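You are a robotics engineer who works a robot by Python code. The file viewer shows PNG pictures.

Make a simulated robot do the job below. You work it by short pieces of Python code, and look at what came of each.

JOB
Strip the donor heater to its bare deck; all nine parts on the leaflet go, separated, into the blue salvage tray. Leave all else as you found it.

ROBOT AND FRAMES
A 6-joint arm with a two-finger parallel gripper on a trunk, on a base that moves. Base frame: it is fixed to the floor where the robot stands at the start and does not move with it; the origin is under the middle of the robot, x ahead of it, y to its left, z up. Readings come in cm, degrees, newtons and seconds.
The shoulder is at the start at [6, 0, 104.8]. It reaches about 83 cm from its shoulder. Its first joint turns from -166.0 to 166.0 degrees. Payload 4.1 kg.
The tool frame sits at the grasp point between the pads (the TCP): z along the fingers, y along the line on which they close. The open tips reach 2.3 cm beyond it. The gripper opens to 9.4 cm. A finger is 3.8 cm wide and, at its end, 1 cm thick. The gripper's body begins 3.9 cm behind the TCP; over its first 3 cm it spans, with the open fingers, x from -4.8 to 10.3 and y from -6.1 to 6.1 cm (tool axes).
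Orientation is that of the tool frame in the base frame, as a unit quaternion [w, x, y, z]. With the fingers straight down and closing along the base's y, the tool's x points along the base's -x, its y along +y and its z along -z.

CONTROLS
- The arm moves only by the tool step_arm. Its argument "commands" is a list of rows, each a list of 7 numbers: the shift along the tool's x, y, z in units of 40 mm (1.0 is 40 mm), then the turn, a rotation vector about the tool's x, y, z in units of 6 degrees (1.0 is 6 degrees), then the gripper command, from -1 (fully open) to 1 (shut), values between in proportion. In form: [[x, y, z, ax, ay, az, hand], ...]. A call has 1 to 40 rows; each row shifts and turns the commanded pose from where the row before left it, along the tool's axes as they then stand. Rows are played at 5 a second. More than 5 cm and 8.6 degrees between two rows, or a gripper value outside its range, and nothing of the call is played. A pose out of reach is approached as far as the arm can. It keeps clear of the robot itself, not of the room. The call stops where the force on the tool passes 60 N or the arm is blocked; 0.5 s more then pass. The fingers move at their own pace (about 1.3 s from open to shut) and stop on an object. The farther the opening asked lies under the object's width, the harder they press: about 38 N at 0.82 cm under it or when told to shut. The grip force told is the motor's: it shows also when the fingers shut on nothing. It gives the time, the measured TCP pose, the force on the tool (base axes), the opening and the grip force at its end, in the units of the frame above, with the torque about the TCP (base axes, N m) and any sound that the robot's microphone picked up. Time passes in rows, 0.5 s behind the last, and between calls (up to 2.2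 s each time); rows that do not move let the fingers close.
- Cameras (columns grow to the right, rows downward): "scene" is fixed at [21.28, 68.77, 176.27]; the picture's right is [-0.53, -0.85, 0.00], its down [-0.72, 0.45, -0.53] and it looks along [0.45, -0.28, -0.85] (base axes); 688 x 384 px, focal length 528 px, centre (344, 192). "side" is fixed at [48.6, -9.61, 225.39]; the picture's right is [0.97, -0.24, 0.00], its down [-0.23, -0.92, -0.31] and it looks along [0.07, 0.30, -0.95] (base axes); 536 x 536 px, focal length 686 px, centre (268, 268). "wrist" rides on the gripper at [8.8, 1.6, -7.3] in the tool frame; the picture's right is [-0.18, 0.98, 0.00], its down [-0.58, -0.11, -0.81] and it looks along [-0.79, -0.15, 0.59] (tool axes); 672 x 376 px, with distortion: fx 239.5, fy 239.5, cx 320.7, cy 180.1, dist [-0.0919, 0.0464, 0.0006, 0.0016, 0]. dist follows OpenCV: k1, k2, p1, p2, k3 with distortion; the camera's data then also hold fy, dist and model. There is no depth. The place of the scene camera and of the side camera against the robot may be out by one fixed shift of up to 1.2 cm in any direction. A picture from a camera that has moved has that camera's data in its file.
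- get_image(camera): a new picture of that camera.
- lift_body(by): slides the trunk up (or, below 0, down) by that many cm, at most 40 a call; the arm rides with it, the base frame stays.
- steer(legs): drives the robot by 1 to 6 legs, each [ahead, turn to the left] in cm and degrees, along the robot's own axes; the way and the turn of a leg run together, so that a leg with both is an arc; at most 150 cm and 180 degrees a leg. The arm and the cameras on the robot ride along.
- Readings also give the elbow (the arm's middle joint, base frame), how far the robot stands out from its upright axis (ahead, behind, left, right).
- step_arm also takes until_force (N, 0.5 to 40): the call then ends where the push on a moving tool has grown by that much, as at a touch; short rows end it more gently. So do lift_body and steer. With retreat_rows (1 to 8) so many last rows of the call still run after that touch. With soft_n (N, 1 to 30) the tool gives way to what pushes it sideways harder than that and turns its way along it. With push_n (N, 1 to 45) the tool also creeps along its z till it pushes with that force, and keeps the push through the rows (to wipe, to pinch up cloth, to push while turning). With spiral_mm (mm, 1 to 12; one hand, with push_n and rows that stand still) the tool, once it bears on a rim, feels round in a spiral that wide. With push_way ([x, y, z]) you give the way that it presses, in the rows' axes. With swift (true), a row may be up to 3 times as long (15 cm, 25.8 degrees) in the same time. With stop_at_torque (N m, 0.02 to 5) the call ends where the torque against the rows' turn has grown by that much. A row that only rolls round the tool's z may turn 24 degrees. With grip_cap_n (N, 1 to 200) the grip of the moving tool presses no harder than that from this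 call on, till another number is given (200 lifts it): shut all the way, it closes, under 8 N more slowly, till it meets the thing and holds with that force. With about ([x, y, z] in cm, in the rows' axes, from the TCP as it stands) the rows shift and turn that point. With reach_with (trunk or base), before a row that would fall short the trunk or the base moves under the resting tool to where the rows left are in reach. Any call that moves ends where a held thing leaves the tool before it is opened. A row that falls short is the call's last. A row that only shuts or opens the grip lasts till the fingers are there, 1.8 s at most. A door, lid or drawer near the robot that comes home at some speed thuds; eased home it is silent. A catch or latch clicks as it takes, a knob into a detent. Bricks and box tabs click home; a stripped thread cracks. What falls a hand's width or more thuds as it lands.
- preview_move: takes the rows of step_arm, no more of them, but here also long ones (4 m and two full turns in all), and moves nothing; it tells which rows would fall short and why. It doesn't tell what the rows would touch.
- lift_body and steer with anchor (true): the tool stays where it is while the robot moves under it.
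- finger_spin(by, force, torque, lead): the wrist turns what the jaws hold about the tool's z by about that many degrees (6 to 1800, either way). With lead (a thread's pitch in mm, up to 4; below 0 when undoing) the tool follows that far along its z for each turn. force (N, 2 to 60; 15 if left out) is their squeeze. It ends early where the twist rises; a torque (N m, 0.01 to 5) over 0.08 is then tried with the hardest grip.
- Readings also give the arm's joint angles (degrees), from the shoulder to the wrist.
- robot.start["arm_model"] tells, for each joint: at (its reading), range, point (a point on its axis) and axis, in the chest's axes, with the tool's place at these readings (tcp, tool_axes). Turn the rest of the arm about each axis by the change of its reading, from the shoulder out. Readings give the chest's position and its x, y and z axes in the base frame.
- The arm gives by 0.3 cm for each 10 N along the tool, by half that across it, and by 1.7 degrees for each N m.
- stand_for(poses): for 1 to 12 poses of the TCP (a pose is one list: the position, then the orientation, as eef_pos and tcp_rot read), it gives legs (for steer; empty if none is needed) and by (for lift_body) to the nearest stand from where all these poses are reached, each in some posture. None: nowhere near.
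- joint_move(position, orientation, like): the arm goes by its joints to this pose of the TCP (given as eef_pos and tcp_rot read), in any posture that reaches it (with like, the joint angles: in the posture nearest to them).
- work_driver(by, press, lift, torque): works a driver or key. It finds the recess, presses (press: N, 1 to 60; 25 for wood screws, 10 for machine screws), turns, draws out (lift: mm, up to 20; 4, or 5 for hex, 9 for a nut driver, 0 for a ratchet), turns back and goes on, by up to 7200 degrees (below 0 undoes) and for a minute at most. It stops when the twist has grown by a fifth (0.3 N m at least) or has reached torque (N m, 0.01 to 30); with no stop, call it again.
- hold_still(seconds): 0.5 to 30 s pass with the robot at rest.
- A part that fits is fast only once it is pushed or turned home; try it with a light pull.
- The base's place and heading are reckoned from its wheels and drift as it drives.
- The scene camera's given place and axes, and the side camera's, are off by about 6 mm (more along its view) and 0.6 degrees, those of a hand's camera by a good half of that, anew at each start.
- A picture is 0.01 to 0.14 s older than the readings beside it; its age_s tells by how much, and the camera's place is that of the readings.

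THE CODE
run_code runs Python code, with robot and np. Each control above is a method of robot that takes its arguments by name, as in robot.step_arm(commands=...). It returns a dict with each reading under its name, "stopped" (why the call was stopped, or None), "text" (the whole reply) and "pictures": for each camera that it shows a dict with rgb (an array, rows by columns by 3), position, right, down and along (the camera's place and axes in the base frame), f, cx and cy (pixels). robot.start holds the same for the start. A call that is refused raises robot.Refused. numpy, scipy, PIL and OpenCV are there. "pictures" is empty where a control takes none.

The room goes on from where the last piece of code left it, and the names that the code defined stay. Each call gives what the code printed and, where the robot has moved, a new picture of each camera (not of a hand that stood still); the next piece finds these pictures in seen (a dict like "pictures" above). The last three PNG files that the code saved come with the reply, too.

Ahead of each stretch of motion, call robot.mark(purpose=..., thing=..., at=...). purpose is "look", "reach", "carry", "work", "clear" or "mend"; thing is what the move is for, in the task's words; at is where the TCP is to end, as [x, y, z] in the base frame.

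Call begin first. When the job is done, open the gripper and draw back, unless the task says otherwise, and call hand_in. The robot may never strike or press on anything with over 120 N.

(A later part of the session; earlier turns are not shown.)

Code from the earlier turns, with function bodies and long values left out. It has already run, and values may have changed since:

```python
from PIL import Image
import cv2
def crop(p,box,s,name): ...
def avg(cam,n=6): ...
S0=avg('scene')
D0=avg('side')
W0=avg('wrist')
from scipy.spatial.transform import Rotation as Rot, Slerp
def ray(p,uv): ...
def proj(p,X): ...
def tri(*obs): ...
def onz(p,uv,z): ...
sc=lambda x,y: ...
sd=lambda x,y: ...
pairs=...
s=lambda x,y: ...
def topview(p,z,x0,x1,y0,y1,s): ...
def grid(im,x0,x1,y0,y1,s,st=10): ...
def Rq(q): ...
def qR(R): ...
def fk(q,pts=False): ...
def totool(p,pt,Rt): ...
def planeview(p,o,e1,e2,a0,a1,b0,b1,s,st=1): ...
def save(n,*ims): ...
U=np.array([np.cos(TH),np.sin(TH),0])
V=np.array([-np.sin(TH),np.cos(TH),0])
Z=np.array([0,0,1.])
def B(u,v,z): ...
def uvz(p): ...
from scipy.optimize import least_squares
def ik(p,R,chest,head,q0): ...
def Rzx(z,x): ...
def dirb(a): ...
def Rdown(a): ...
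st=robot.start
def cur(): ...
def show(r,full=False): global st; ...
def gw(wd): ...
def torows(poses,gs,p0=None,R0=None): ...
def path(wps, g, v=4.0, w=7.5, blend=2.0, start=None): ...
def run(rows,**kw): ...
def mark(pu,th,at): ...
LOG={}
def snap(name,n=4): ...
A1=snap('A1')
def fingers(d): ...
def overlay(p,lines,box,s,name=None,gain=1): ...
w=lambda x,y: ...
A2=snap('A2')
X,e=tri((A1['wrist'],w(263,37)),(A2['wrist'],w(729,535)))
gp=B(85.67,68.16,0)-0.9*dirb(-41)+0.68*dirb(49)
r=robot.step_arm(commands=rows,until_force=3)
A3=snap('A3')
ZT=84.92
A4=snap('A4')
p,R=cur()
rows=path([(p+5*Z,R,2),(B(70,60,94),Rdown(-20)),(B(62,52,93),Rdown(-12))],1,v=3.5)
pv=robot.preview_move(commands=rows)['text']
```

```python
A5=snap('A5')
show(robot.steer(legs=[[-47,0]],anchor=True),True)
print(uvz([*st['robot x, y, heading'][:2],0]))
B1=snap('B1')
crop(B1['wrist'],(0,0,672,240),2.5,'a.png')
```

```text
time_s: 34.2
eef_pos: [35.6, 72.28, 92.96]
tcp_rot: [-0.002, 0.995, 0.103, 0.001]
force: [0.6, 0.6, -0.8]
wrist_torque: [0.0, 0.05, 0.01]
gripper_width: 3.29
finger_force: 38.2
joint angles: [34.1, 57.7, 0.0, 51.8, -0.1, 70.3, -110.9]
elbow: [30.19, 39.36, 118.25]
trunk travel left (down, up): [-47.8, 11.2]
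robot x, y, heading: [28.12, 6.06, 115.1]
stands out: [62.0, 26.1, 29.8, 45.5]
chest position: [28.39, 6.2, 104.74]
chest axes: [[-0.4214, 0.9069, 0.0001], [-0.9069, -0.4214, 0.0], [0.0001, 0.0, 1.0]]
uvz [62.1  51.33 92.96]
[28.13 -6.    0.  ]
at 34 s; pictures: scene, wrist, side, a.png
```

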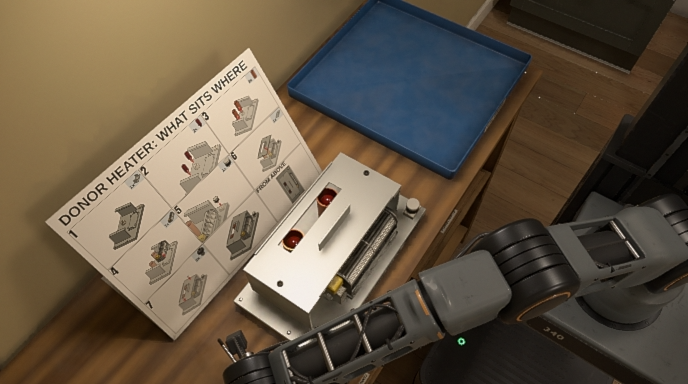

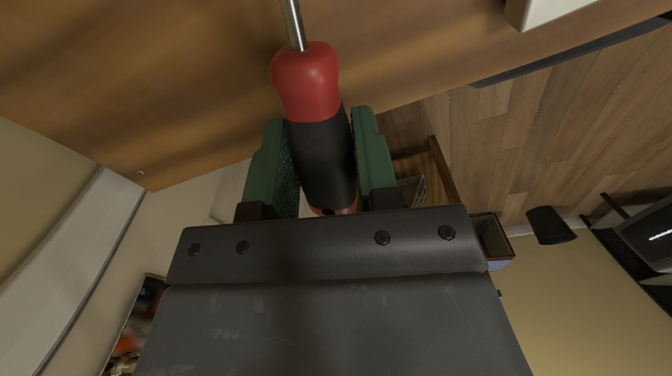

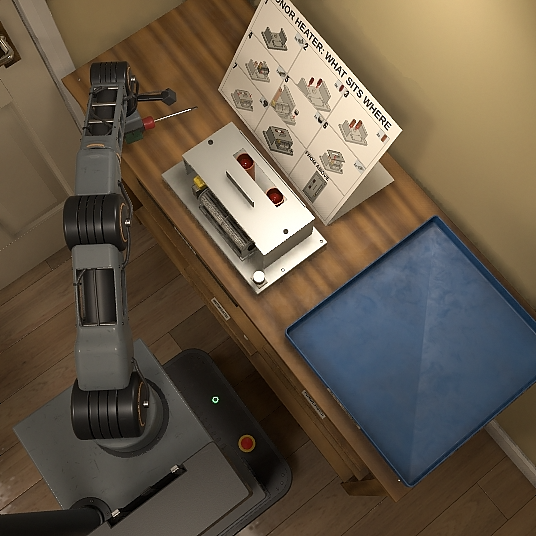

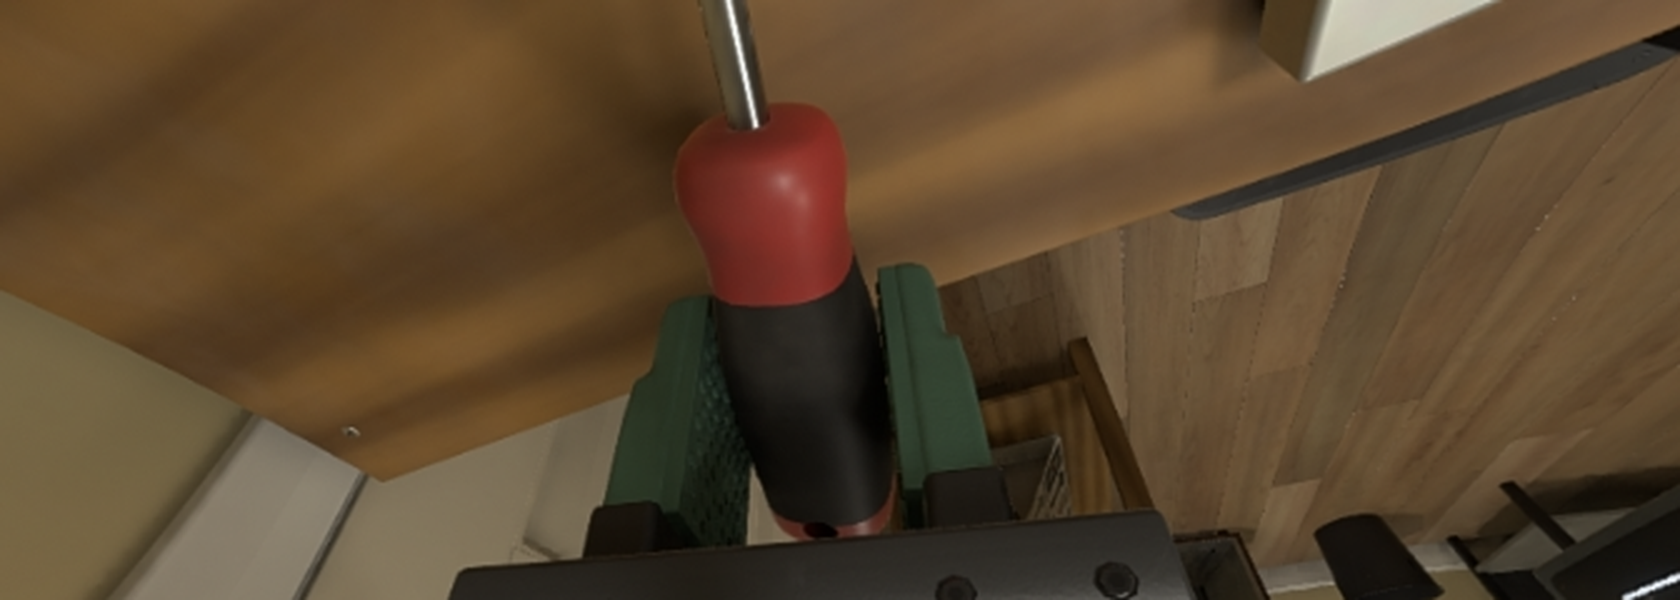

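```python
E=np.array([uvz(onz(B1['wrist'],(x/2.5,y/2.5),ZT)) for x,y in((383,482),(628,394),(940,284),(1170,208),(1640,40))]);print(E)
print('deck corner bottom',uvz(onz(B1['wrist'],(1260/2.5,46/2.5),ZT)),[uvz(onz(B1['wrist'],(1306/2.5,82/2.5),z)) for z in(87,87.5,88)])
save('a.png',overlay(A2['wrist'],[],(260,0,360,70),7),overlay(A3['wrist'],[],(260,0,360,70),7))
save('b.png',overlay(A5['side'],fingers(A5),(90,90,210,150),10,gain=1.4))
save('c.png',overlay(A4['wrist'],[],(240,0,400,230),4,gain=1.6),overlay(B1['wrist'],[],(240,0,400,230),4,gain=1.6))
```

```text
[[56.88 75.28 84.92]
 [57.35 60.45 84.92]
 [57.83 48.41 84.92]
 [58.03 41.82 84.92]
 [58.25 33.38 84.92]]
deck corner bottom [61.67 40.23 84.92] [array([61.75, 40.29, 87.  ]), array([62.08, 40.57, 87.5 ]), array([62.41, 40.86, 88.  ])]
at 34 s; pictures: a.png, b.png, c.png
```

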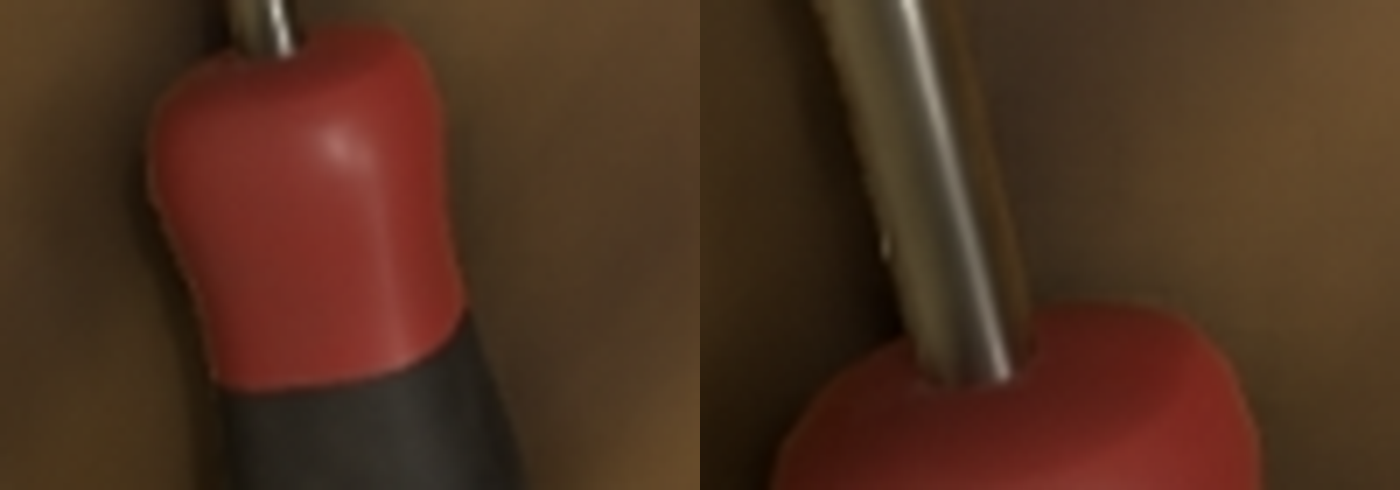

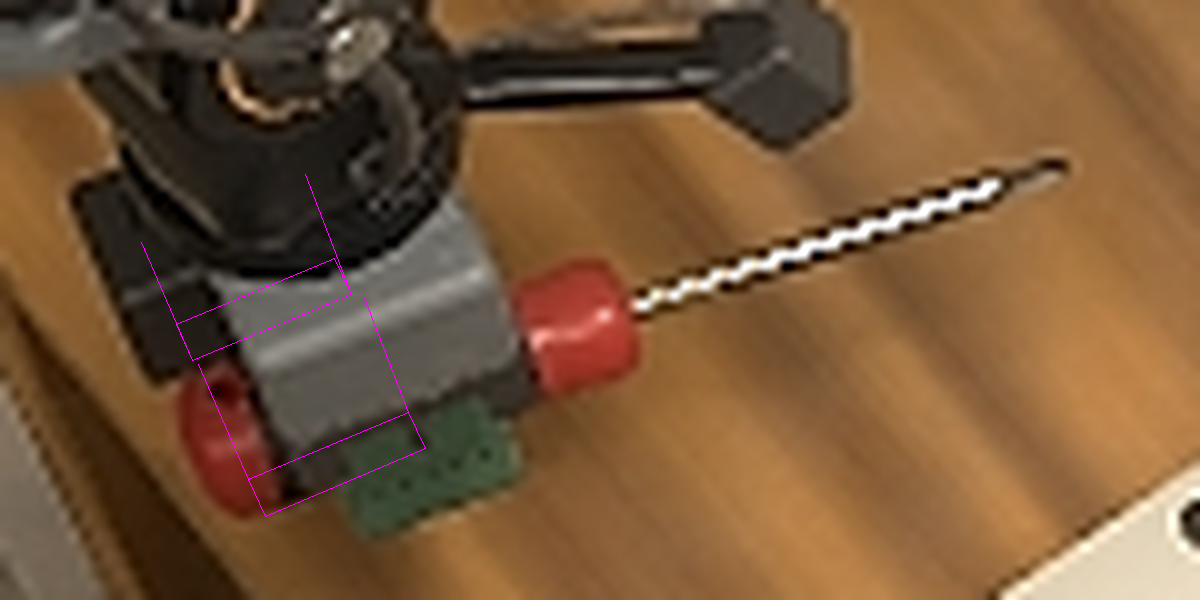

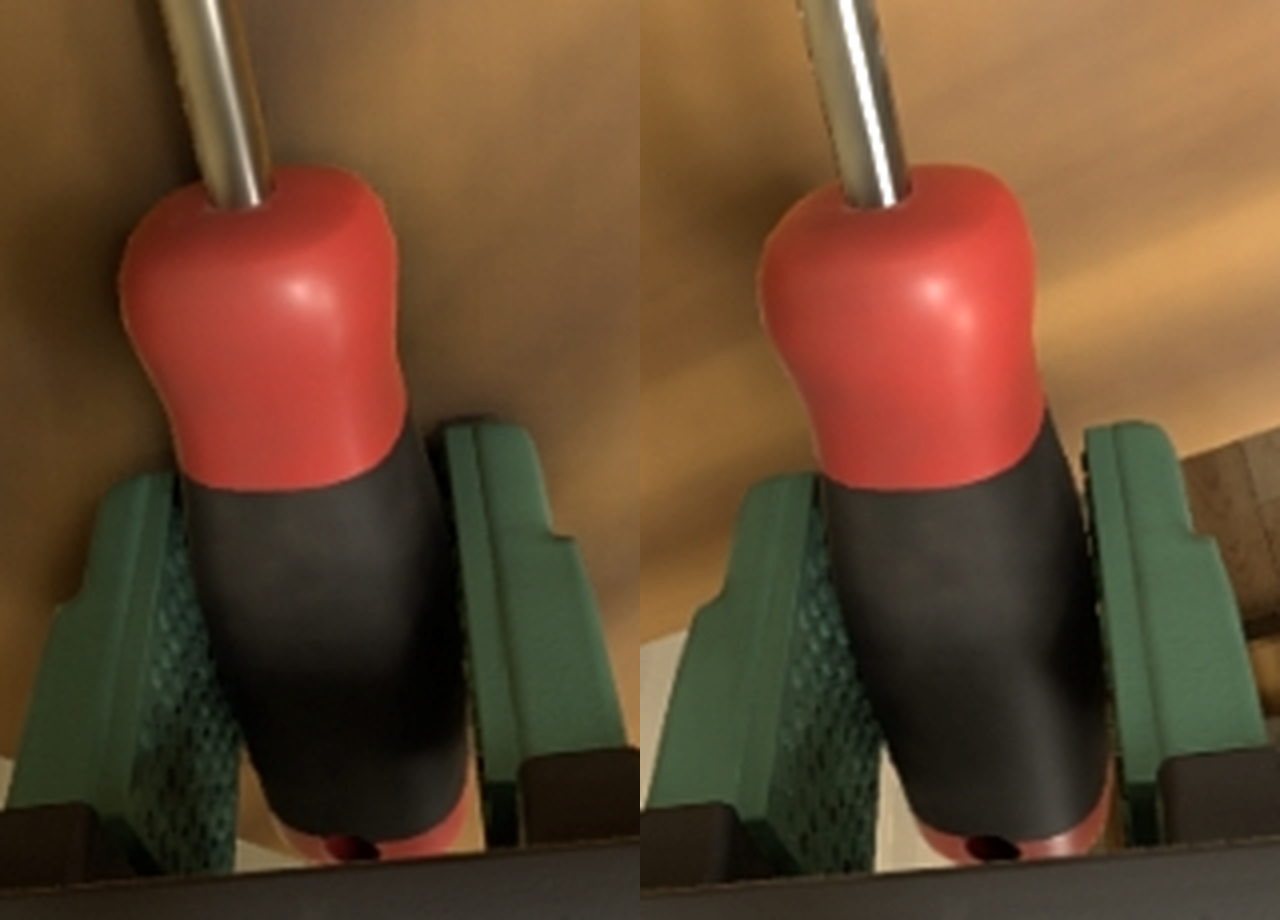

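```python
X,e=tri((A2['wrist'],(260+272/7,52/7)),(A3['wrist'],(260+276/7,362/7)));print('root',uvz(X),e,'tool',A4['R'].T@(X-A4['p']))
X2,e=tri((A2['wrist'],(260+340/7,335/7)),(A3['wrist'],(313.5,111)));print('band',uvz(X2),e,A4['R'].T@(X2-A4['p']))
print('hole tool',A4['R'].T@(B(82.68,72.04,87.61)-A4['p']))
for z in (93.3,):
    a=[onz(A5['side'],(90+x/10,90+y/10),z) for x,y in((190,455),(632,310),(1068,163))];print(np.linalg.norm(a[1]-a[0]),np.linalg.norm(a[2]-a[1]))
print('tip', uvz(tri((S0,(96,331)),(W0,(520+138/8,90+660/8)))[0]),'table screw', uvz(tri((D0,(79,80)),(A1['wrist'],w(774,381)))[0]))
```

```text
root [89.15 66.19 85.29] [0.05 0.05] tool [4.76 0.04 2.21]
band [87.38 67.58 86.02] [0.02 0.02] [2.5  0.16 1.5 ]
hole tool [-3.98 -0.11 -0.06]
10.024070492568441 10.068142088730998
tip [98.58 55.51 85.79] table screw [61.75 71.55 87.54]
at 34 s; pictures: none, as the robot has not moved
```

```python
YB=1.9
ep=B(60.05,50,0)
mark('carry','screwdriver',ep+87.5*Z)
run(path([(ep+90*Z,Rdown(YB),2),(ep+88.1*Z,Rdown(YB),1),(ep+87.3*Z,Rdown(YB),.12)],1),until_force=3)
B2=snap('B2')
```

```text
t 38.4 uvz [60.   49.92 87.5 ] F [0.1, -0.3, 1.6] T [0.04, -0.05, 0.0] w 3.29 g 37.9 q [33.2, 57.0, 0.0, 62.7, -0.1, 60.4, -124.3] stop stopped in row 12: the force on the tool changed by as much as was asked; the commanded pose now lies on the row's line, as far along as the tool got ["joints allow a turn about the tool's z of: [290.0, -40.0]", "stopped in row 12: the force on the tool changed by as much as was asked; the commanded pose now lies on the row's line, as far along as the tool got"]
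at 38 s; pictures: scene, wrist, side
```

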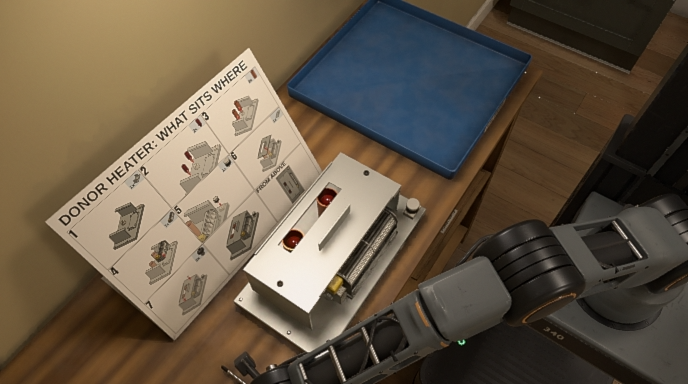

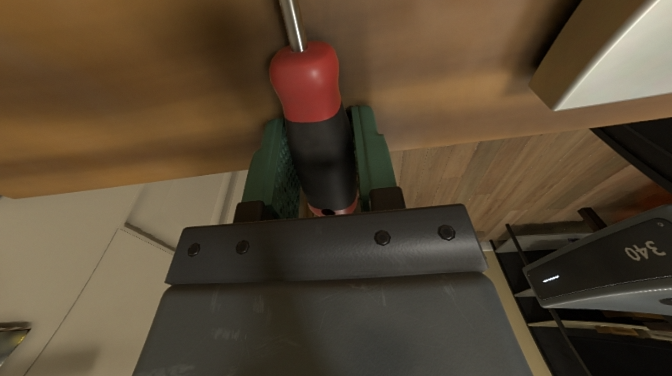

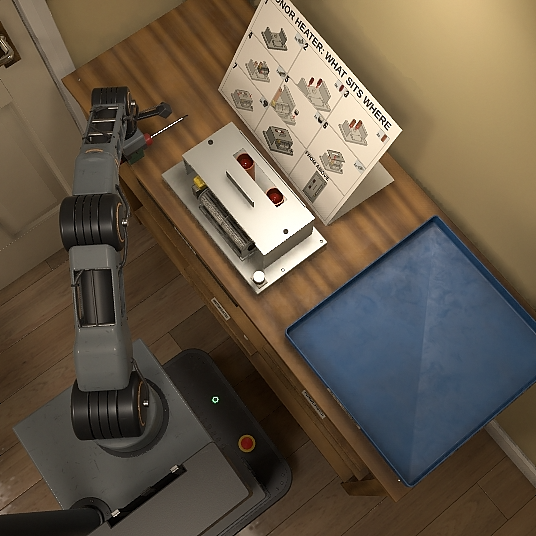

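```python
def show(r,full=False):
    global st
    st=r
    if full: print(r['text']);print('uvz',uvz(r['eef_pos']));return
    known=('time_s','eef_pos','tcp_rot','force','wrist_torque','gripper_width','finger_force','joint angles','elbow','trunk travel','robot x','stands out','chest','joints allow')
    ex=[l for l in r['text'].split('\n') if not l.startswith(known)]
    R=Rq(r['tcp_rot'])
    print('t',r['time_s'],'uvz',uvz(r['eef_pos']),'z',np.round(uvz(R[:,2]),3).tolist(),'yaw %.1f'%np.degrees(np.arctan2(R[:,0]@V,R[:,0]@U)),'F',r['force'],'T',r['wrist_torque'],'w',r['gripper_width'],'g',r['finger_force'],'q',r['joint angles'],ex)
def Rpitch(a,yaw=YB):
    a=np.radians(a);d=dirb(yaw);return Rzx(-Z*np.cos(a)+d*np.sin(a),d*np.cos(a)+Z*np.sin(a))
print([uvz(onz(B2['wrist'],k,ZT)) for k in((248,169),(392,151),(590,127))])
rp=ep-2.2*dirb(YB)
mark('reach','screwdriver',rp+87.1*Z)
run([[0]*6+[gw(x)] for x in(3.2,3.6,4.2,5.0,5.8)])
B3=snap('B3')
rows=path([(ep-1.2*dirb(YB)+88.7*Z,Rpitch(10),1),(rp+88.7*Z,Rpitch(35)),(rp+88.6*Z,Rpitch(60)),(rp+87.9*Z,Rpitch(87))],gw(5.8),w=7)
print(robot.preview_move(commands=rows)['text'])
```

```text
[array([57.7 , 55.07, 84.92]), array([57.99, 45.94, 84.92]), array([58.33, 35.39, 84.92])]
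t 39.9 uvz [60.   49.92 87.47] z [0.002, -0.0, -1.0] yaw 1.8 F [1.0, -0.9, 0.2] T [0.01, -0.04, -0.01] w 5.79 g 0.2 q [33.2, 57.0, 0.0, 62.8, -0.1, 60.4, -124.3] ['mean force: [-0.07, 0.07, 0.18]']
every row is in reach
at 40 s; pictures: scene, wrist, side
```

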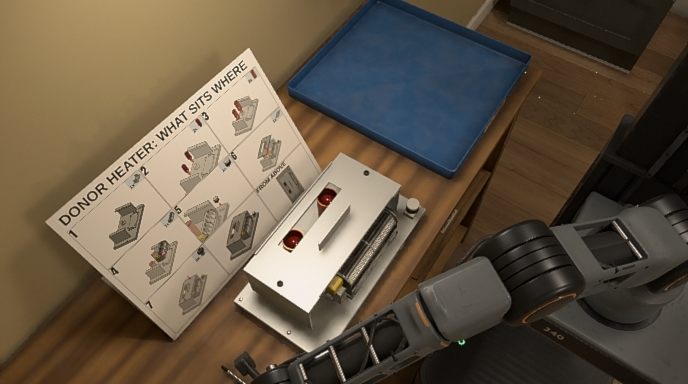

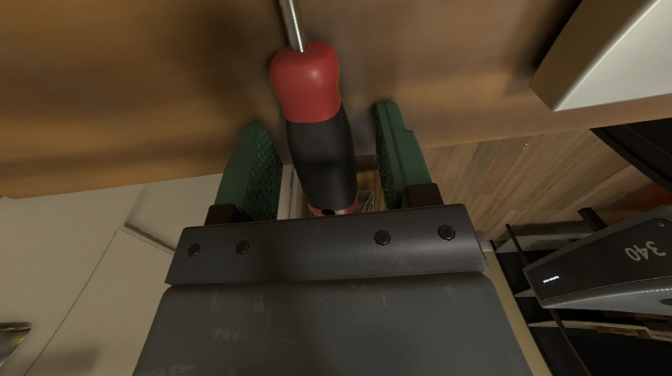

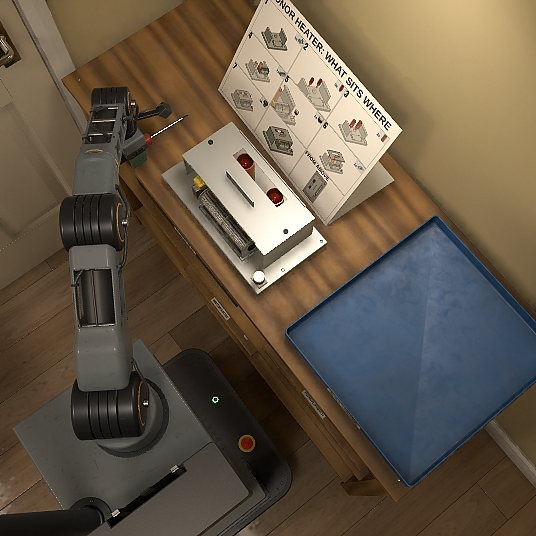

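```python
run(path([(ep-1.2*dirb(YB)+88.8*Z,Rpitch(10),1),(rp+88.8*Z,Rpitch(42))],gw(5.8),w=6))
B4=snap('B4')
if not st['stopped']:
    run(path([(rp+88.7*Z,Rpitch(62)),(rp+87.9*Z,Rpitch(86))],gw(5.8),w=6))
B5=snap('B5')
save('a.png',overlay(B4['wrist'],[],(240,0,400,230),5,gain=1.4),overlay(B5['wrist'],[],(240,0,400,230),5,gain=1.4))
```

```text
t 42.3 uvz [57.9  50.03 88.95] z [0.67, 0.022, -0.742] yaw 1.8 F [-0.6, -0.2, 0.1] T [0.01, 0.0, -0.01] w 5.79 g 0.1 q [20.5, 48.6, 0.0, 85.4, -59.8, 46.1, -68.2] []
t 44.6 uvz [57.95 49.85 87.83] z [0.997, 0.034, -0.075] yaw 4.2 F [-0.3, -0.2, -0.3] T [-0.01, 0.01, 0.0] w 5.79 g 0.1 q [14.3, 63.1, 0.0, 84.6, -101.0, 78.1, -31.9] []
at 45 s; pictures: scene, wrist, side, a.png
```

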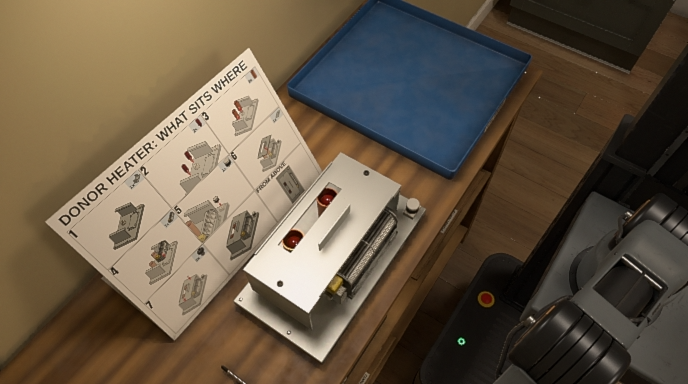

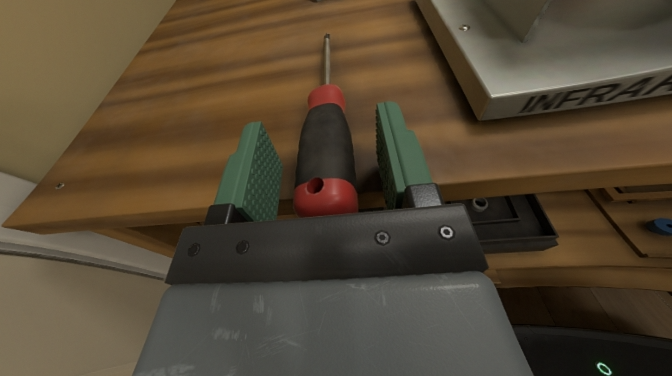

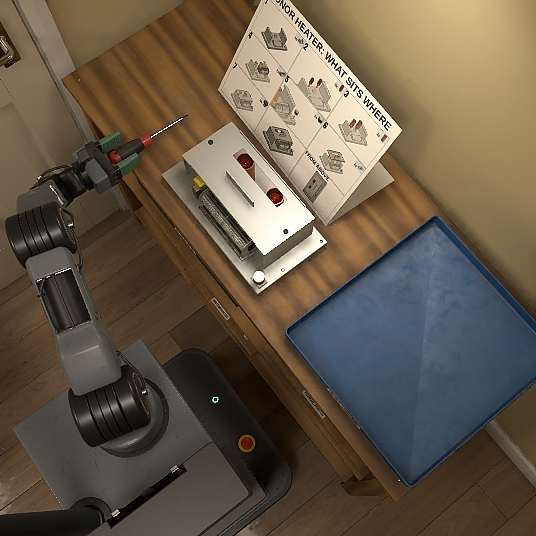

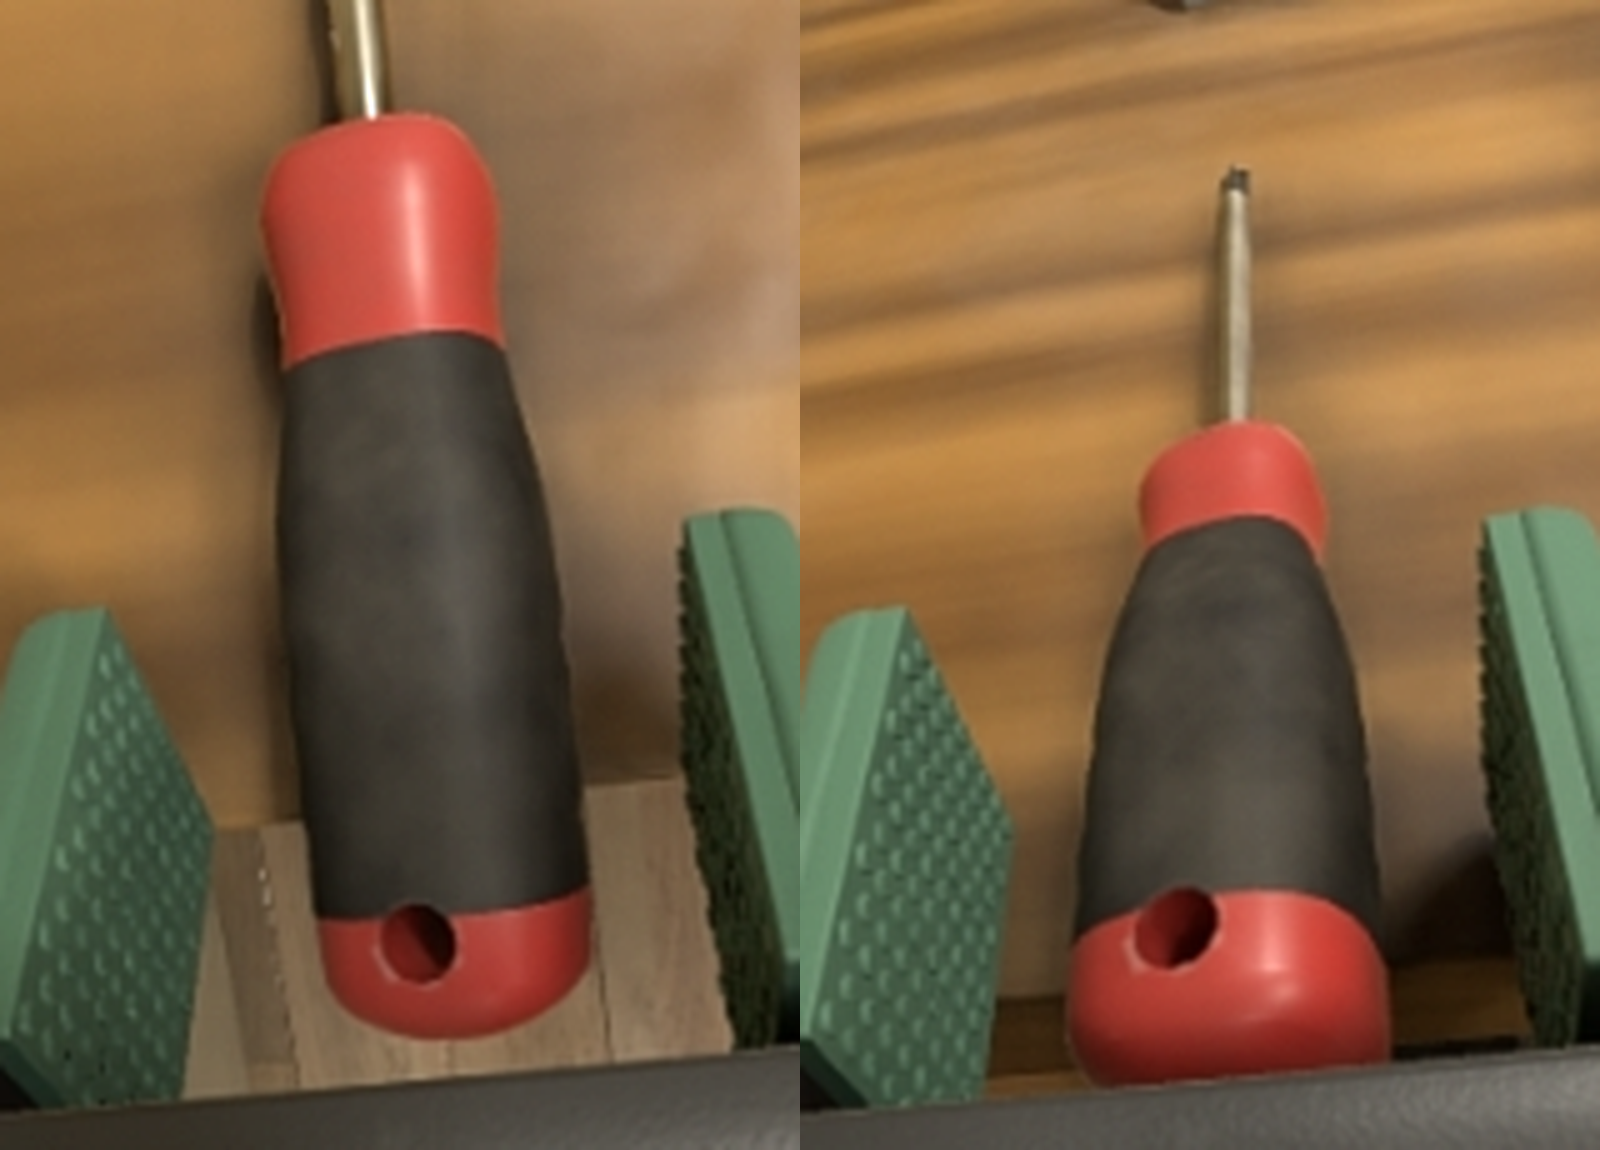

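```python
def patches(items,name,r=10,s=12,gain=1.2,cols=5):
    ims=[]
    for lab,p,uv in items:
        x,y=int(round(uv[0])),int(round(uv[1]))
        im=np.array(Image.fromarray(np.clip(p['rgb']*float(gain),0,255).astype(np.uint8)).crop((x-r,y-r,x+r,y+r)).resize((2*r*s,2*r*s),Image.BICUBIC))
        c=(int((uv[0]-x+r)*s),int((uv[1]-y+r)*s))
        for d in((1,0),(-1,0),(0,1),(0,-1)): cv2.line(im,(c[0]+d[0]*4,c[1]+d[1]*4),(c[0]+d[0]*s,c[1]+d[1]*s),(255,0,255),1)
        cv2.putText(im,'%s %.1f,%.1f'%(lab,*uv),(2,14),0,.45,(0,255,0),1);ims.append(im)
    while len(ims)%cols: ims.append(np.zeros_like(ims[0]))
    Image.fromarray(np.vstack([np.hstack(ims[i:i+cols]) for i in range(0,len(ims),cols)])).save(name)
LOG['S']={'scene':S0,'side':D0}
OBS=[('dFL','B1','wrist',(522.4,32.8)),('dFL','B3','wrist',(554.5,111)),('dFL','B5','wrist',(490,96)),('dFL','S','scene',sc(511,1110)),('dFL','S','side',sd(70,390)),
('dFLb','B1','wrist',(504,18.4)),('dFLb','B3','wrist',(529,85)),('dFLb','B5','wrist',(478,121)),
('tC','B1','wrist',(153.2,192.8)),('tC','B3','wrist',(15,198)),('tC','B5','wrist',(2,224)),('tC','S','side',(61.5,79)),
('tS','B1','wrist',(140.4,172.8)),('tS','B5','wrist',(60,185.5)),('tS','S','side',(79,80)),
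('dS1','B5','wrist',(464.5,28)),('dS1','S','scene',sc(343,962)),
('hole','B4','wrist',(240+418/5,944/5)),('hole','B5','wrist',(240+377/5,928/5)),
('tip','B5','wrist',(240+437/5,172/5)),('tip','B5','scene',(221,365.5)),('tip','B5','side',(188,115))]
patches([(a+' '+b+c[:2],LOG[b][c],uv) for a,b,c,uv in OBS],'a.png')
crop(B4['wrist'],(0,0,672,376),2,'b.png')
```

```text
at 45 s; pictures: a.png, b.png
```

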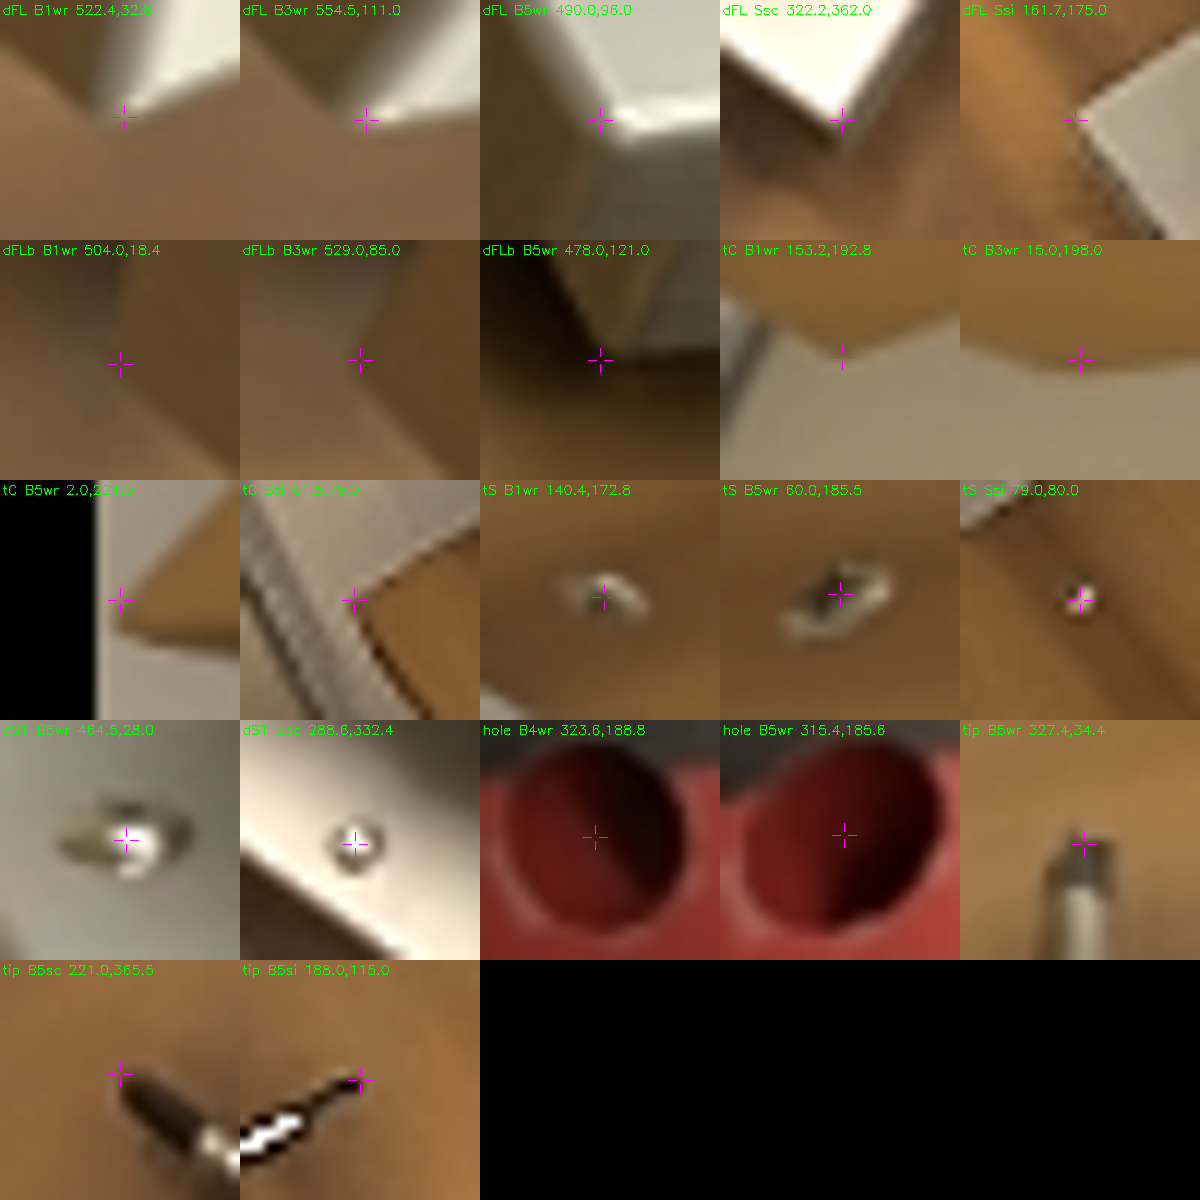

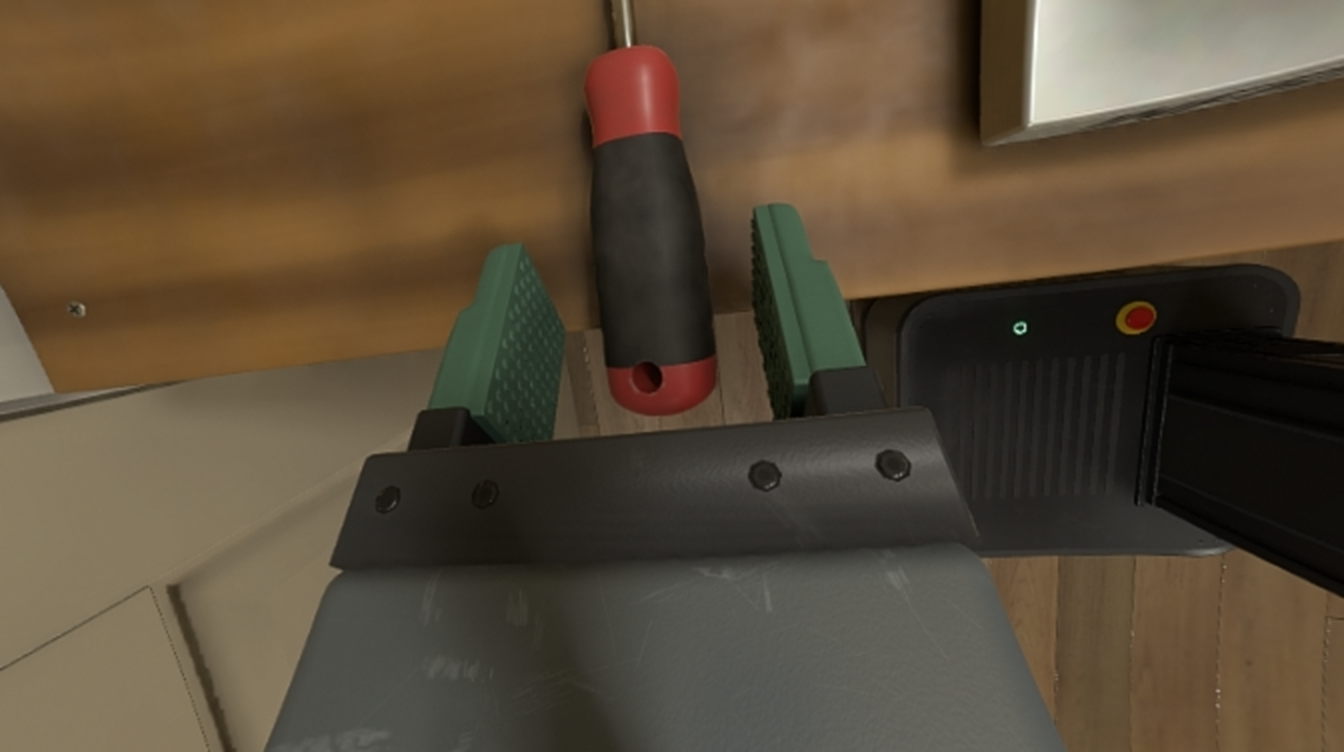

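```python
OBS=[('dFL','B1','wrist',(521.8,32.8)),('dFL','B3','wrist',(554,111)),('dFL','B4','wrist',(515,63)),('dFL','B5','wrist',(491.5,97.5)),('dFL','S','scene',(322.2,363)),('dFL','S','side',(162,175)),
('dFLb','B1','wrist',(503,18.4)),('dFLb','B3','wrist',(528.5,85)),('dFLb','B4','wrist',(490.5,73)),('dFLb','B5','wrist',(478.3,121.3)),
('tC','B1','wrist',(153.2,193.2)),('tC','B3','wrist',(14,199.3)),('tC','B4','wrist',(27.5,196.7)),('tC','B5','wrist',(1.5,226)),('tC','S','side',(61.5,79)),
('tS','B1','wrist',(140.4,173.2)),('tS','B4','wrist',(38.2,155)),('tS','B5','wrist',(59.8,186)),('tS','S','side',(79,80)),
('dS1','B5','wrist',(464.5,27.8)),('dS1','S','scene',sc(343,962)),
('hole','B4','wrist',(240+418/5,944/5)),('hole','B5','wrist',(240+377/5,928/5)),
('tip','B5','wrist',(327.2,34.6)),('tip','B5','scene',(221.4,366.3)),('tip','B5','side',(188,115))]
for k,(a,b) in pairs.items():
    if k!='deck_frontL': OBS+=[(k,'S','scene',sc(*a)),(k,'S','side',sd(*b))]
OBS+=[('tFR','S','side',(398,501)),('tFR','S','scene',(543,72)),('leaf_bl','S','scene',(175,340.5)),('leaf_bl','S','side',(218,90))]
ZCON={'tC':(ZT,.08),'dFLb':(ZT,.08),'tS':(ZT+.05,.1),'tFR':(ZT,.4),'leaf_bl':(ZT+.1,.3)}
TOOLPTS={}
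def moved(p,Rm,t,c):
    q=dict(p);q['position']=Rm@(p['position']-c)+c+t
    for k in('right','down','along'):q[k]=Rm@p[k]
    return q
rv=lambda d:Rot.from_rotvec(np.radians(d)).as_matrix()
CAL=np.zeros(22)
def cam(d,c,x=None):
    x=CAL if x is None else x
    if isinstance(d,str): d=LOG[d]
    p=d[c]
    if c=='wrist': return moved(p,rv(d['R']@x[3:6]),d['R']@x[0:3],p['position'])
    o=6 if c=='scene' else 12
    p=moved(p,rv(x[o+3:o+6]),x[o:o+3],p['position'])
    return moved(p,rv([0,0,x[21]]),x[18:21],np.array([58,48,90.]))
SIG=np.r_[[.25]*3,[.3]*3,[.6]*3,[.5]*3,[.6]*3,[.5]*3,4,4,1.2,3]
def BA(verbose=True):
    global CAL,PT
    names=sorted({o[0] for o in OBS})
    X0=[]
    for n in names:
        if n in TOOLPTS: X0.append(TOOLPTS[n][0])
        else: X0.append(tri(*[(cam(b,c),uv) for a,b,c,uv in OBS if a==n])[0])
    groups={}
    for o in OBS: groups.setdefault((o[1],o[2]),[]).append(o)
    order=[o for g in groups.values() for o in g]
    def f(x):
        X=dict(zip(names,x[22:].reshape(-1,3)));res=[]
        for (b,c),g in groups.items():
            P=np.array([LOG[b]['R']@X[o[0]]+LOG[b]['p'] if o[0] in TOOLPTS else X[o[0]] for o in g])
            res+=list(((np.atleast_2d(proj(cam(b,c,x),P))-np.array([o[3] for o in g]))/(0.7 if c=='wrist' else .4)).ravel())
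        res+=list(x[:22]/SIG)
        for n,(z,s) in ZCON.items(): res.append((X[n][2]-z)/s)
        for n,(m,s) in TOOLPTS.items(): res+=list((X[n]-m)/s)
        zs=np.array([X[k][2] for k in('plate_backL','plate_frontL','plate_backR','plate_frontR')]);res+=list((zs-zs.mean())/.03)
        res.append((X['screwL'][2]-X['screwR'][2])/.03)
        return np.array(res)
    s=least_squares(f,np.r_[CAL,np.ravel(X0)],loss='soft_l1',f_scale=2)
    CAL=s.x[:22];PT=dict(zip(names,s.x[22:].reshape(-1,3)))
    e=np.linalg.norm(s.fun[:2*len(OBS)].reshape(-1,2),axis=1)
    print('CAL',CAL,'rms',np.sqrt((e**2).mean()),[(o[:3],round(k,1)) for o,k in zip(order,e) if k>2])
    if verbose:
        for n in names: print(n,PT[n] if n in TOOLPTS else uvz(PT[n]))
BA()
for n in('tip','hole'): print(n,'tool',B5['R'].T@(PT[n]-B5['p']))
```

```text
CAL [ 0.65  0.08 -0.23  0.36  0.01 -0.24 -0.16 -0.31 -0.55  0.42 -0.19 -0.03
  0.14  0.37  0.35 -0.22  0.08 -0.14 -0.81  2.32 -0.69  2.54] rms 0.866322340102434 []
dFL [62.44 40.17 87.17]
dFLb [62.44 40.19 85.23]
dS1 [69.99 39.55 87.36]
deck_frontR [63.97  5.68 87.62]
hole [56.91 50.16 87.9 ]
knob [65.94  7.76 90.67]
leaf_bl [85.34 51.79 85.24]
plate_backL [80.01 37.59 96.32]
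plate_backR [81.17  9.6  96.32]
plate_frontL [66.98 36.98 96.32]
plate_frontR [68.22  9.13 96.32]
screwL [73.58 35.99 96.56]
screwR [74.67 10.67 96.56]
sleeveL [77.19 28.47 95.6 ]
sleeveR [77.56 18.46 95.73]
tC [57.08 75.88 84.88]
tFR [ 62.2  -43.6   84.75]
tS [60.4  73.38 84.96]
tabL [72.05 27.67 98.71]
tabLbot [72.04 27.67 96.37]
tabR [72.5  18.81 98.82]
tabRbot [72.43 18.75 96.37]
tip [75.88 50.24 85.56]
tip tool [-0.93  0.22 18.06]
hole tool [-0.   -0.35 -1.02]
at 45 s; pictures: none, as the robot has not moved
```

```python
ZCON['dFLb']=(ZT+.1,.25)
TOOLPTS={'fLf':(np.array([1.85,-2.92,2.27]),np.array([.06,.15,.06])),'fLr':(np.array([-1.85,-2.92,2.27]),np.array([.06,.15,.06])),'fRf':(np.array([1.85,2.92,2.27]),np.array([.06,.15,.06]))}
OBS+=[('fLf','B5','wrist',(261,121.4)),('fLr','B5','wrist',(282.4,166.5)),('fRf','B5','wrist',(376.6,103.4))]
BA()
for n in('tip','hole'): print(n,'tool',B5['R'].T@(PT[n]-B5['p']))
for k in('B1','B3','B4','B5'): print(totool(LOG[k]['wrist'],LOG[k]['p'],LOG[k]['R'])['position'])
```

```text
CAL [ 0.66  0.15 -0.2   0.45  0.04 -0.2  -0.17 -0.29 -0.55  0.42 -0.2  -0.03
  0.16  0.35  0.36 -0.22  0.09 -0.14 -0.76  2.3  -0.64  2.57] rms 0.8640173751675533 [(('dFLb', 'B4', 'wrist'), np.float64(2.1))]
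dFL [62.48 40.14 87.17]
dFLb [62.48 40.19 85.27]
dS1 [70.02 39.53 87.38]
deck_frontR [64.02  5.64 87.62]
fLf [ 1.8  -2.97  2.23]
fLr [-1.91 -2.97  2.2 ]
fRf [1.83 2.98 2.25]
hole [56.95 50.12 87.91]
knob [65.99  7.72 90.68]
leaf_bl [85.37 51.78 85.25]
plate_backL [80.05 37.57 96.33]
plate_backR [81.22  9.57 96.33]
plate_frontL [67.02 36.95 96.33]
plate_frontR [68.27  9.1  96.33]
screwL [73.62 35.97 96.58]
screwR [74.72 10.64 96.58]
sleeveL [77.23 28.45 95.61]
sleeveR [77.61 18.43 95.74]
tC [57.09 75.89 84.88]
tFR [ 62.27 -43.65  84.75]
tS [60.42 73.37 84.96]
tabL [72.09 27.64 98.73]
tabLbot [72.09 27.65 96.38]
tabR [72.55 18.78 98.83]
tabRbot [72.48 18.73 96.38]
tip [75.91 50.22 85.58]
tip tool [-0.9   0.24 18.08]
hole tool [ 0.01 -0.3  -0.99]
[ 8.78  1.76 -7.01]
[ 8.85  1.62 -7.16]
[ 8.59  1.66 -6.94]
[ 8.61  1.54 -7.38]
at 45 s; pictures: none, as the robot has not moved
```

```python
L=[k for k in LOG if 'p' in LOG[k]]
off=np.array([totool(LOG[k]['wrist'],LOG[k]['p'],LOG[k]['R'])['position'] for k in L]);print(off.mean(0),off.std(0))
Rcs=[LOG[k]['R'].T@np.c_[LOG[k]['wrist']['right'],LOG[k]['wrist']['down'],LOG[k]['wrist']['along']] for k in L]
RC=Rot.from_matrix(Rcs).mean();print(np.degrees((Rot.from_matrix(Rcs)*RC.inv()).as_rotvec()).std(0));RC=RC.as_matrix();print(np.round(RC.T,3).tolist())
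OFF=off.mean(0)
for k in L:
    wv=LOG[k]['wrist'];R=np.c_[wv['right'],wv['down'],wv['along']]@RC.T
    print(k,uvz(LOG[k]['p']),uvz(wv['position']-R@OFF),np.round(uvz(R[:,2]),4).tolist(),np.round(uvz(LOG[k]['R'][:,2]),4).tolist())
print(uvz(gp),uvz(ep),uvz(rp))
```

```text
[ 8.77  1.62 -7.13] [0.11 0.07 0.12]
[0.09 0.08 0.08]
[[-0.184, 0.983, 0.0], [-0.581, -0.108, -0.806], [-0.793, -0.148, 0.591]]
A1 [ 71.49  62.01 115.68] [ 71.54  61.87 115.78] [0.0019, 0.0003, -1.0] [0.0011, 0.0017, -1.0]
A2 [85.67 68.16 95.55] [85.77 68.26 95.44] [0.0039, -0.0042, -1.0] [0.0012, -0.0055, -1.0]
A3 [85.5  69.4  87.25] [85.55 69.32 87.24] [-0.0022, 0.0012, -1.0] [-0.0034, 0.0022, -1.0]
A4 [85.61 69.34 87.53] [85.51 69.42 87.49] [-0.0039, 0.0026, -1.0] [-0.0051, 0.0032, -1.0]
A5 [61.82 51.89 92.97] [61.94 51.94 93.02] [0.0038, 0.0031, -1.0] [0.0025, 0.0013, -1.0]
B1 [62.1  51.33 92.96] [62.09 51.2  92.83] [0.0033, 0.0025, -1.0001] [0.0032, 0.0032, -1.0]
B2 [60.   49.92 87.5 ] [60.07 49.9  87.53] [0.0003, -0.003, -1.0] [0.002, -0.0004, -1.0]
B3 [60.   49.92 87.47] [60.07 49.9  87.51] [0.0007, -0.0031, -1.0] [0.002, -0.0004, -1.0]
B4 [57.9  50.03 88.95] [57.87 50.   88.7 ] [0.6685, 0.0225, -0.7434] [0.6703, 0.0215, -0.7417]
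B5 [57.95 49.85 87.83] [57.67 49.94 87.69] [0.9965, 0.0343, -0.0757] [0.9966, 0.0341, -0.0747]
[85.44 69.26  0.  ] [60.05 50.    0.  ] [57.85 49.93  0.  ]
at 45 s; pictures: none, as the robot has not moved
```

```python
def fuse(d):
    if d.get('fused'): return
    wv=d['wrist'];R=Rot.from_matrix([np.c_[wv['right'],wv['down'],wv['along']]@RC.T,d['R']]).mean().as_matrix()
    p=(d['p']+wv['position']-R@OFF)/2
    d['p'],d['R'],d['fused']=p,R,True
    wv['position']=p+R@OFF;wv['right'],wv['down'],wv['along']=(R@RC).T
for k in L: fuse(LOG[k])
EST=[None,None]
def cur():
    if EST[0] is st: return EST[1]['p'].copy(),EST[1]['R'].copy()
    return np.array(st['eef_pos'],float),Rq(st['tcp_rot'])
def snap(name,n=4):
    d={c:avg(c,n) for c in('wrist','scene','side')};d['p'],d['R']=np.array(st['eef_pos'],float),Rq(st['tcp_rot']);d['w']=st['gripper_width'];fuse(d);LOG[name]=d;EST[:]=[st,d];return d
EST[:]=[st,B5]
BA(False)
for n in('tip','hole','dFLb','screwL','screwR'): print(n,uvz(PT[n]),'tool',B5['R'].T@(PT[n]-B5['p']))
YB=2.2
tg=B(58.8,49.93,87.2)
Rg=Rzx(PT['tip']-tg,Z);print(uvz(Rg[:,2]))
mark('reach','screwdriver',tg)
run(path([(tg,Rg,.35)],gw(5.0),blend=1),until_force=4)
B6=snap('B6')
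run([[0]*6+[1]]*2)
B7=snap('B7')
save('a.png',overlay(cam(B6,'wrist'),[B6['p']+17.05*B6['R'][:,2]],(240,0,400,230),5,gain=1.4),overlay(cam(B7,'wrist'),[B7['p']+17.05*B7['R'][:,2]],(240,0,400,230),5,gain=1.4))
```

```text
CAL [ 0.57  0.05 -0.36  0.2   0.07  0.1  -0.18 -0.3  -0.54  0.43 -0.16 -0.04
  0.16  0.36  0.38 -0.22  0.12 -0.15 -1.01  2.18 -0.55  2.12] rms 0.791974487520301 []
tip [75.81 50.2  85.64] tool [-0.76  0.3  18.1 ]
hole [56.82 50.18 88.1 ] tool [ 0.26 -0.33 -1.01]
dFLb [62.29 40.28 85.39] tool [-2.06  9.75  4.31]
screwL [73.41 35.98 96.65] tool [ 9.98 14.45 14.4 ]
screwR [74.31 10.64 96.65] tool [ 9.93 39.81 14.43]
[ 1.    0.02 -0.09]
t 46.1 uvz [58.78 49.82 87.31] z [0.996, 0.02, -0.087] yaw 1.6 F [0.3, -0.3, 0.6] T [0.0, -0.01, 0.0] w 4.98 g 0.0 q [15.3, 64.3, 0.0, 82.5, -100.5, 77.4, -32.7] []
t 47.3 uvz [58.8  49.82 87.29] z [0.996, 0.02, -0.089] yaw -0.6 F [0.8, -0.3, 0.6] T [0.01, -0.05, 0.01] w 3.27 g 38.0 q [15.4, 64.2, 0.0, 82.6, -100.5, 77.2, -32.4] ['mean force: [-0.05, -0.08, 0.14]']
at 47 s; pictures: scene, wrist, side, a.png
```

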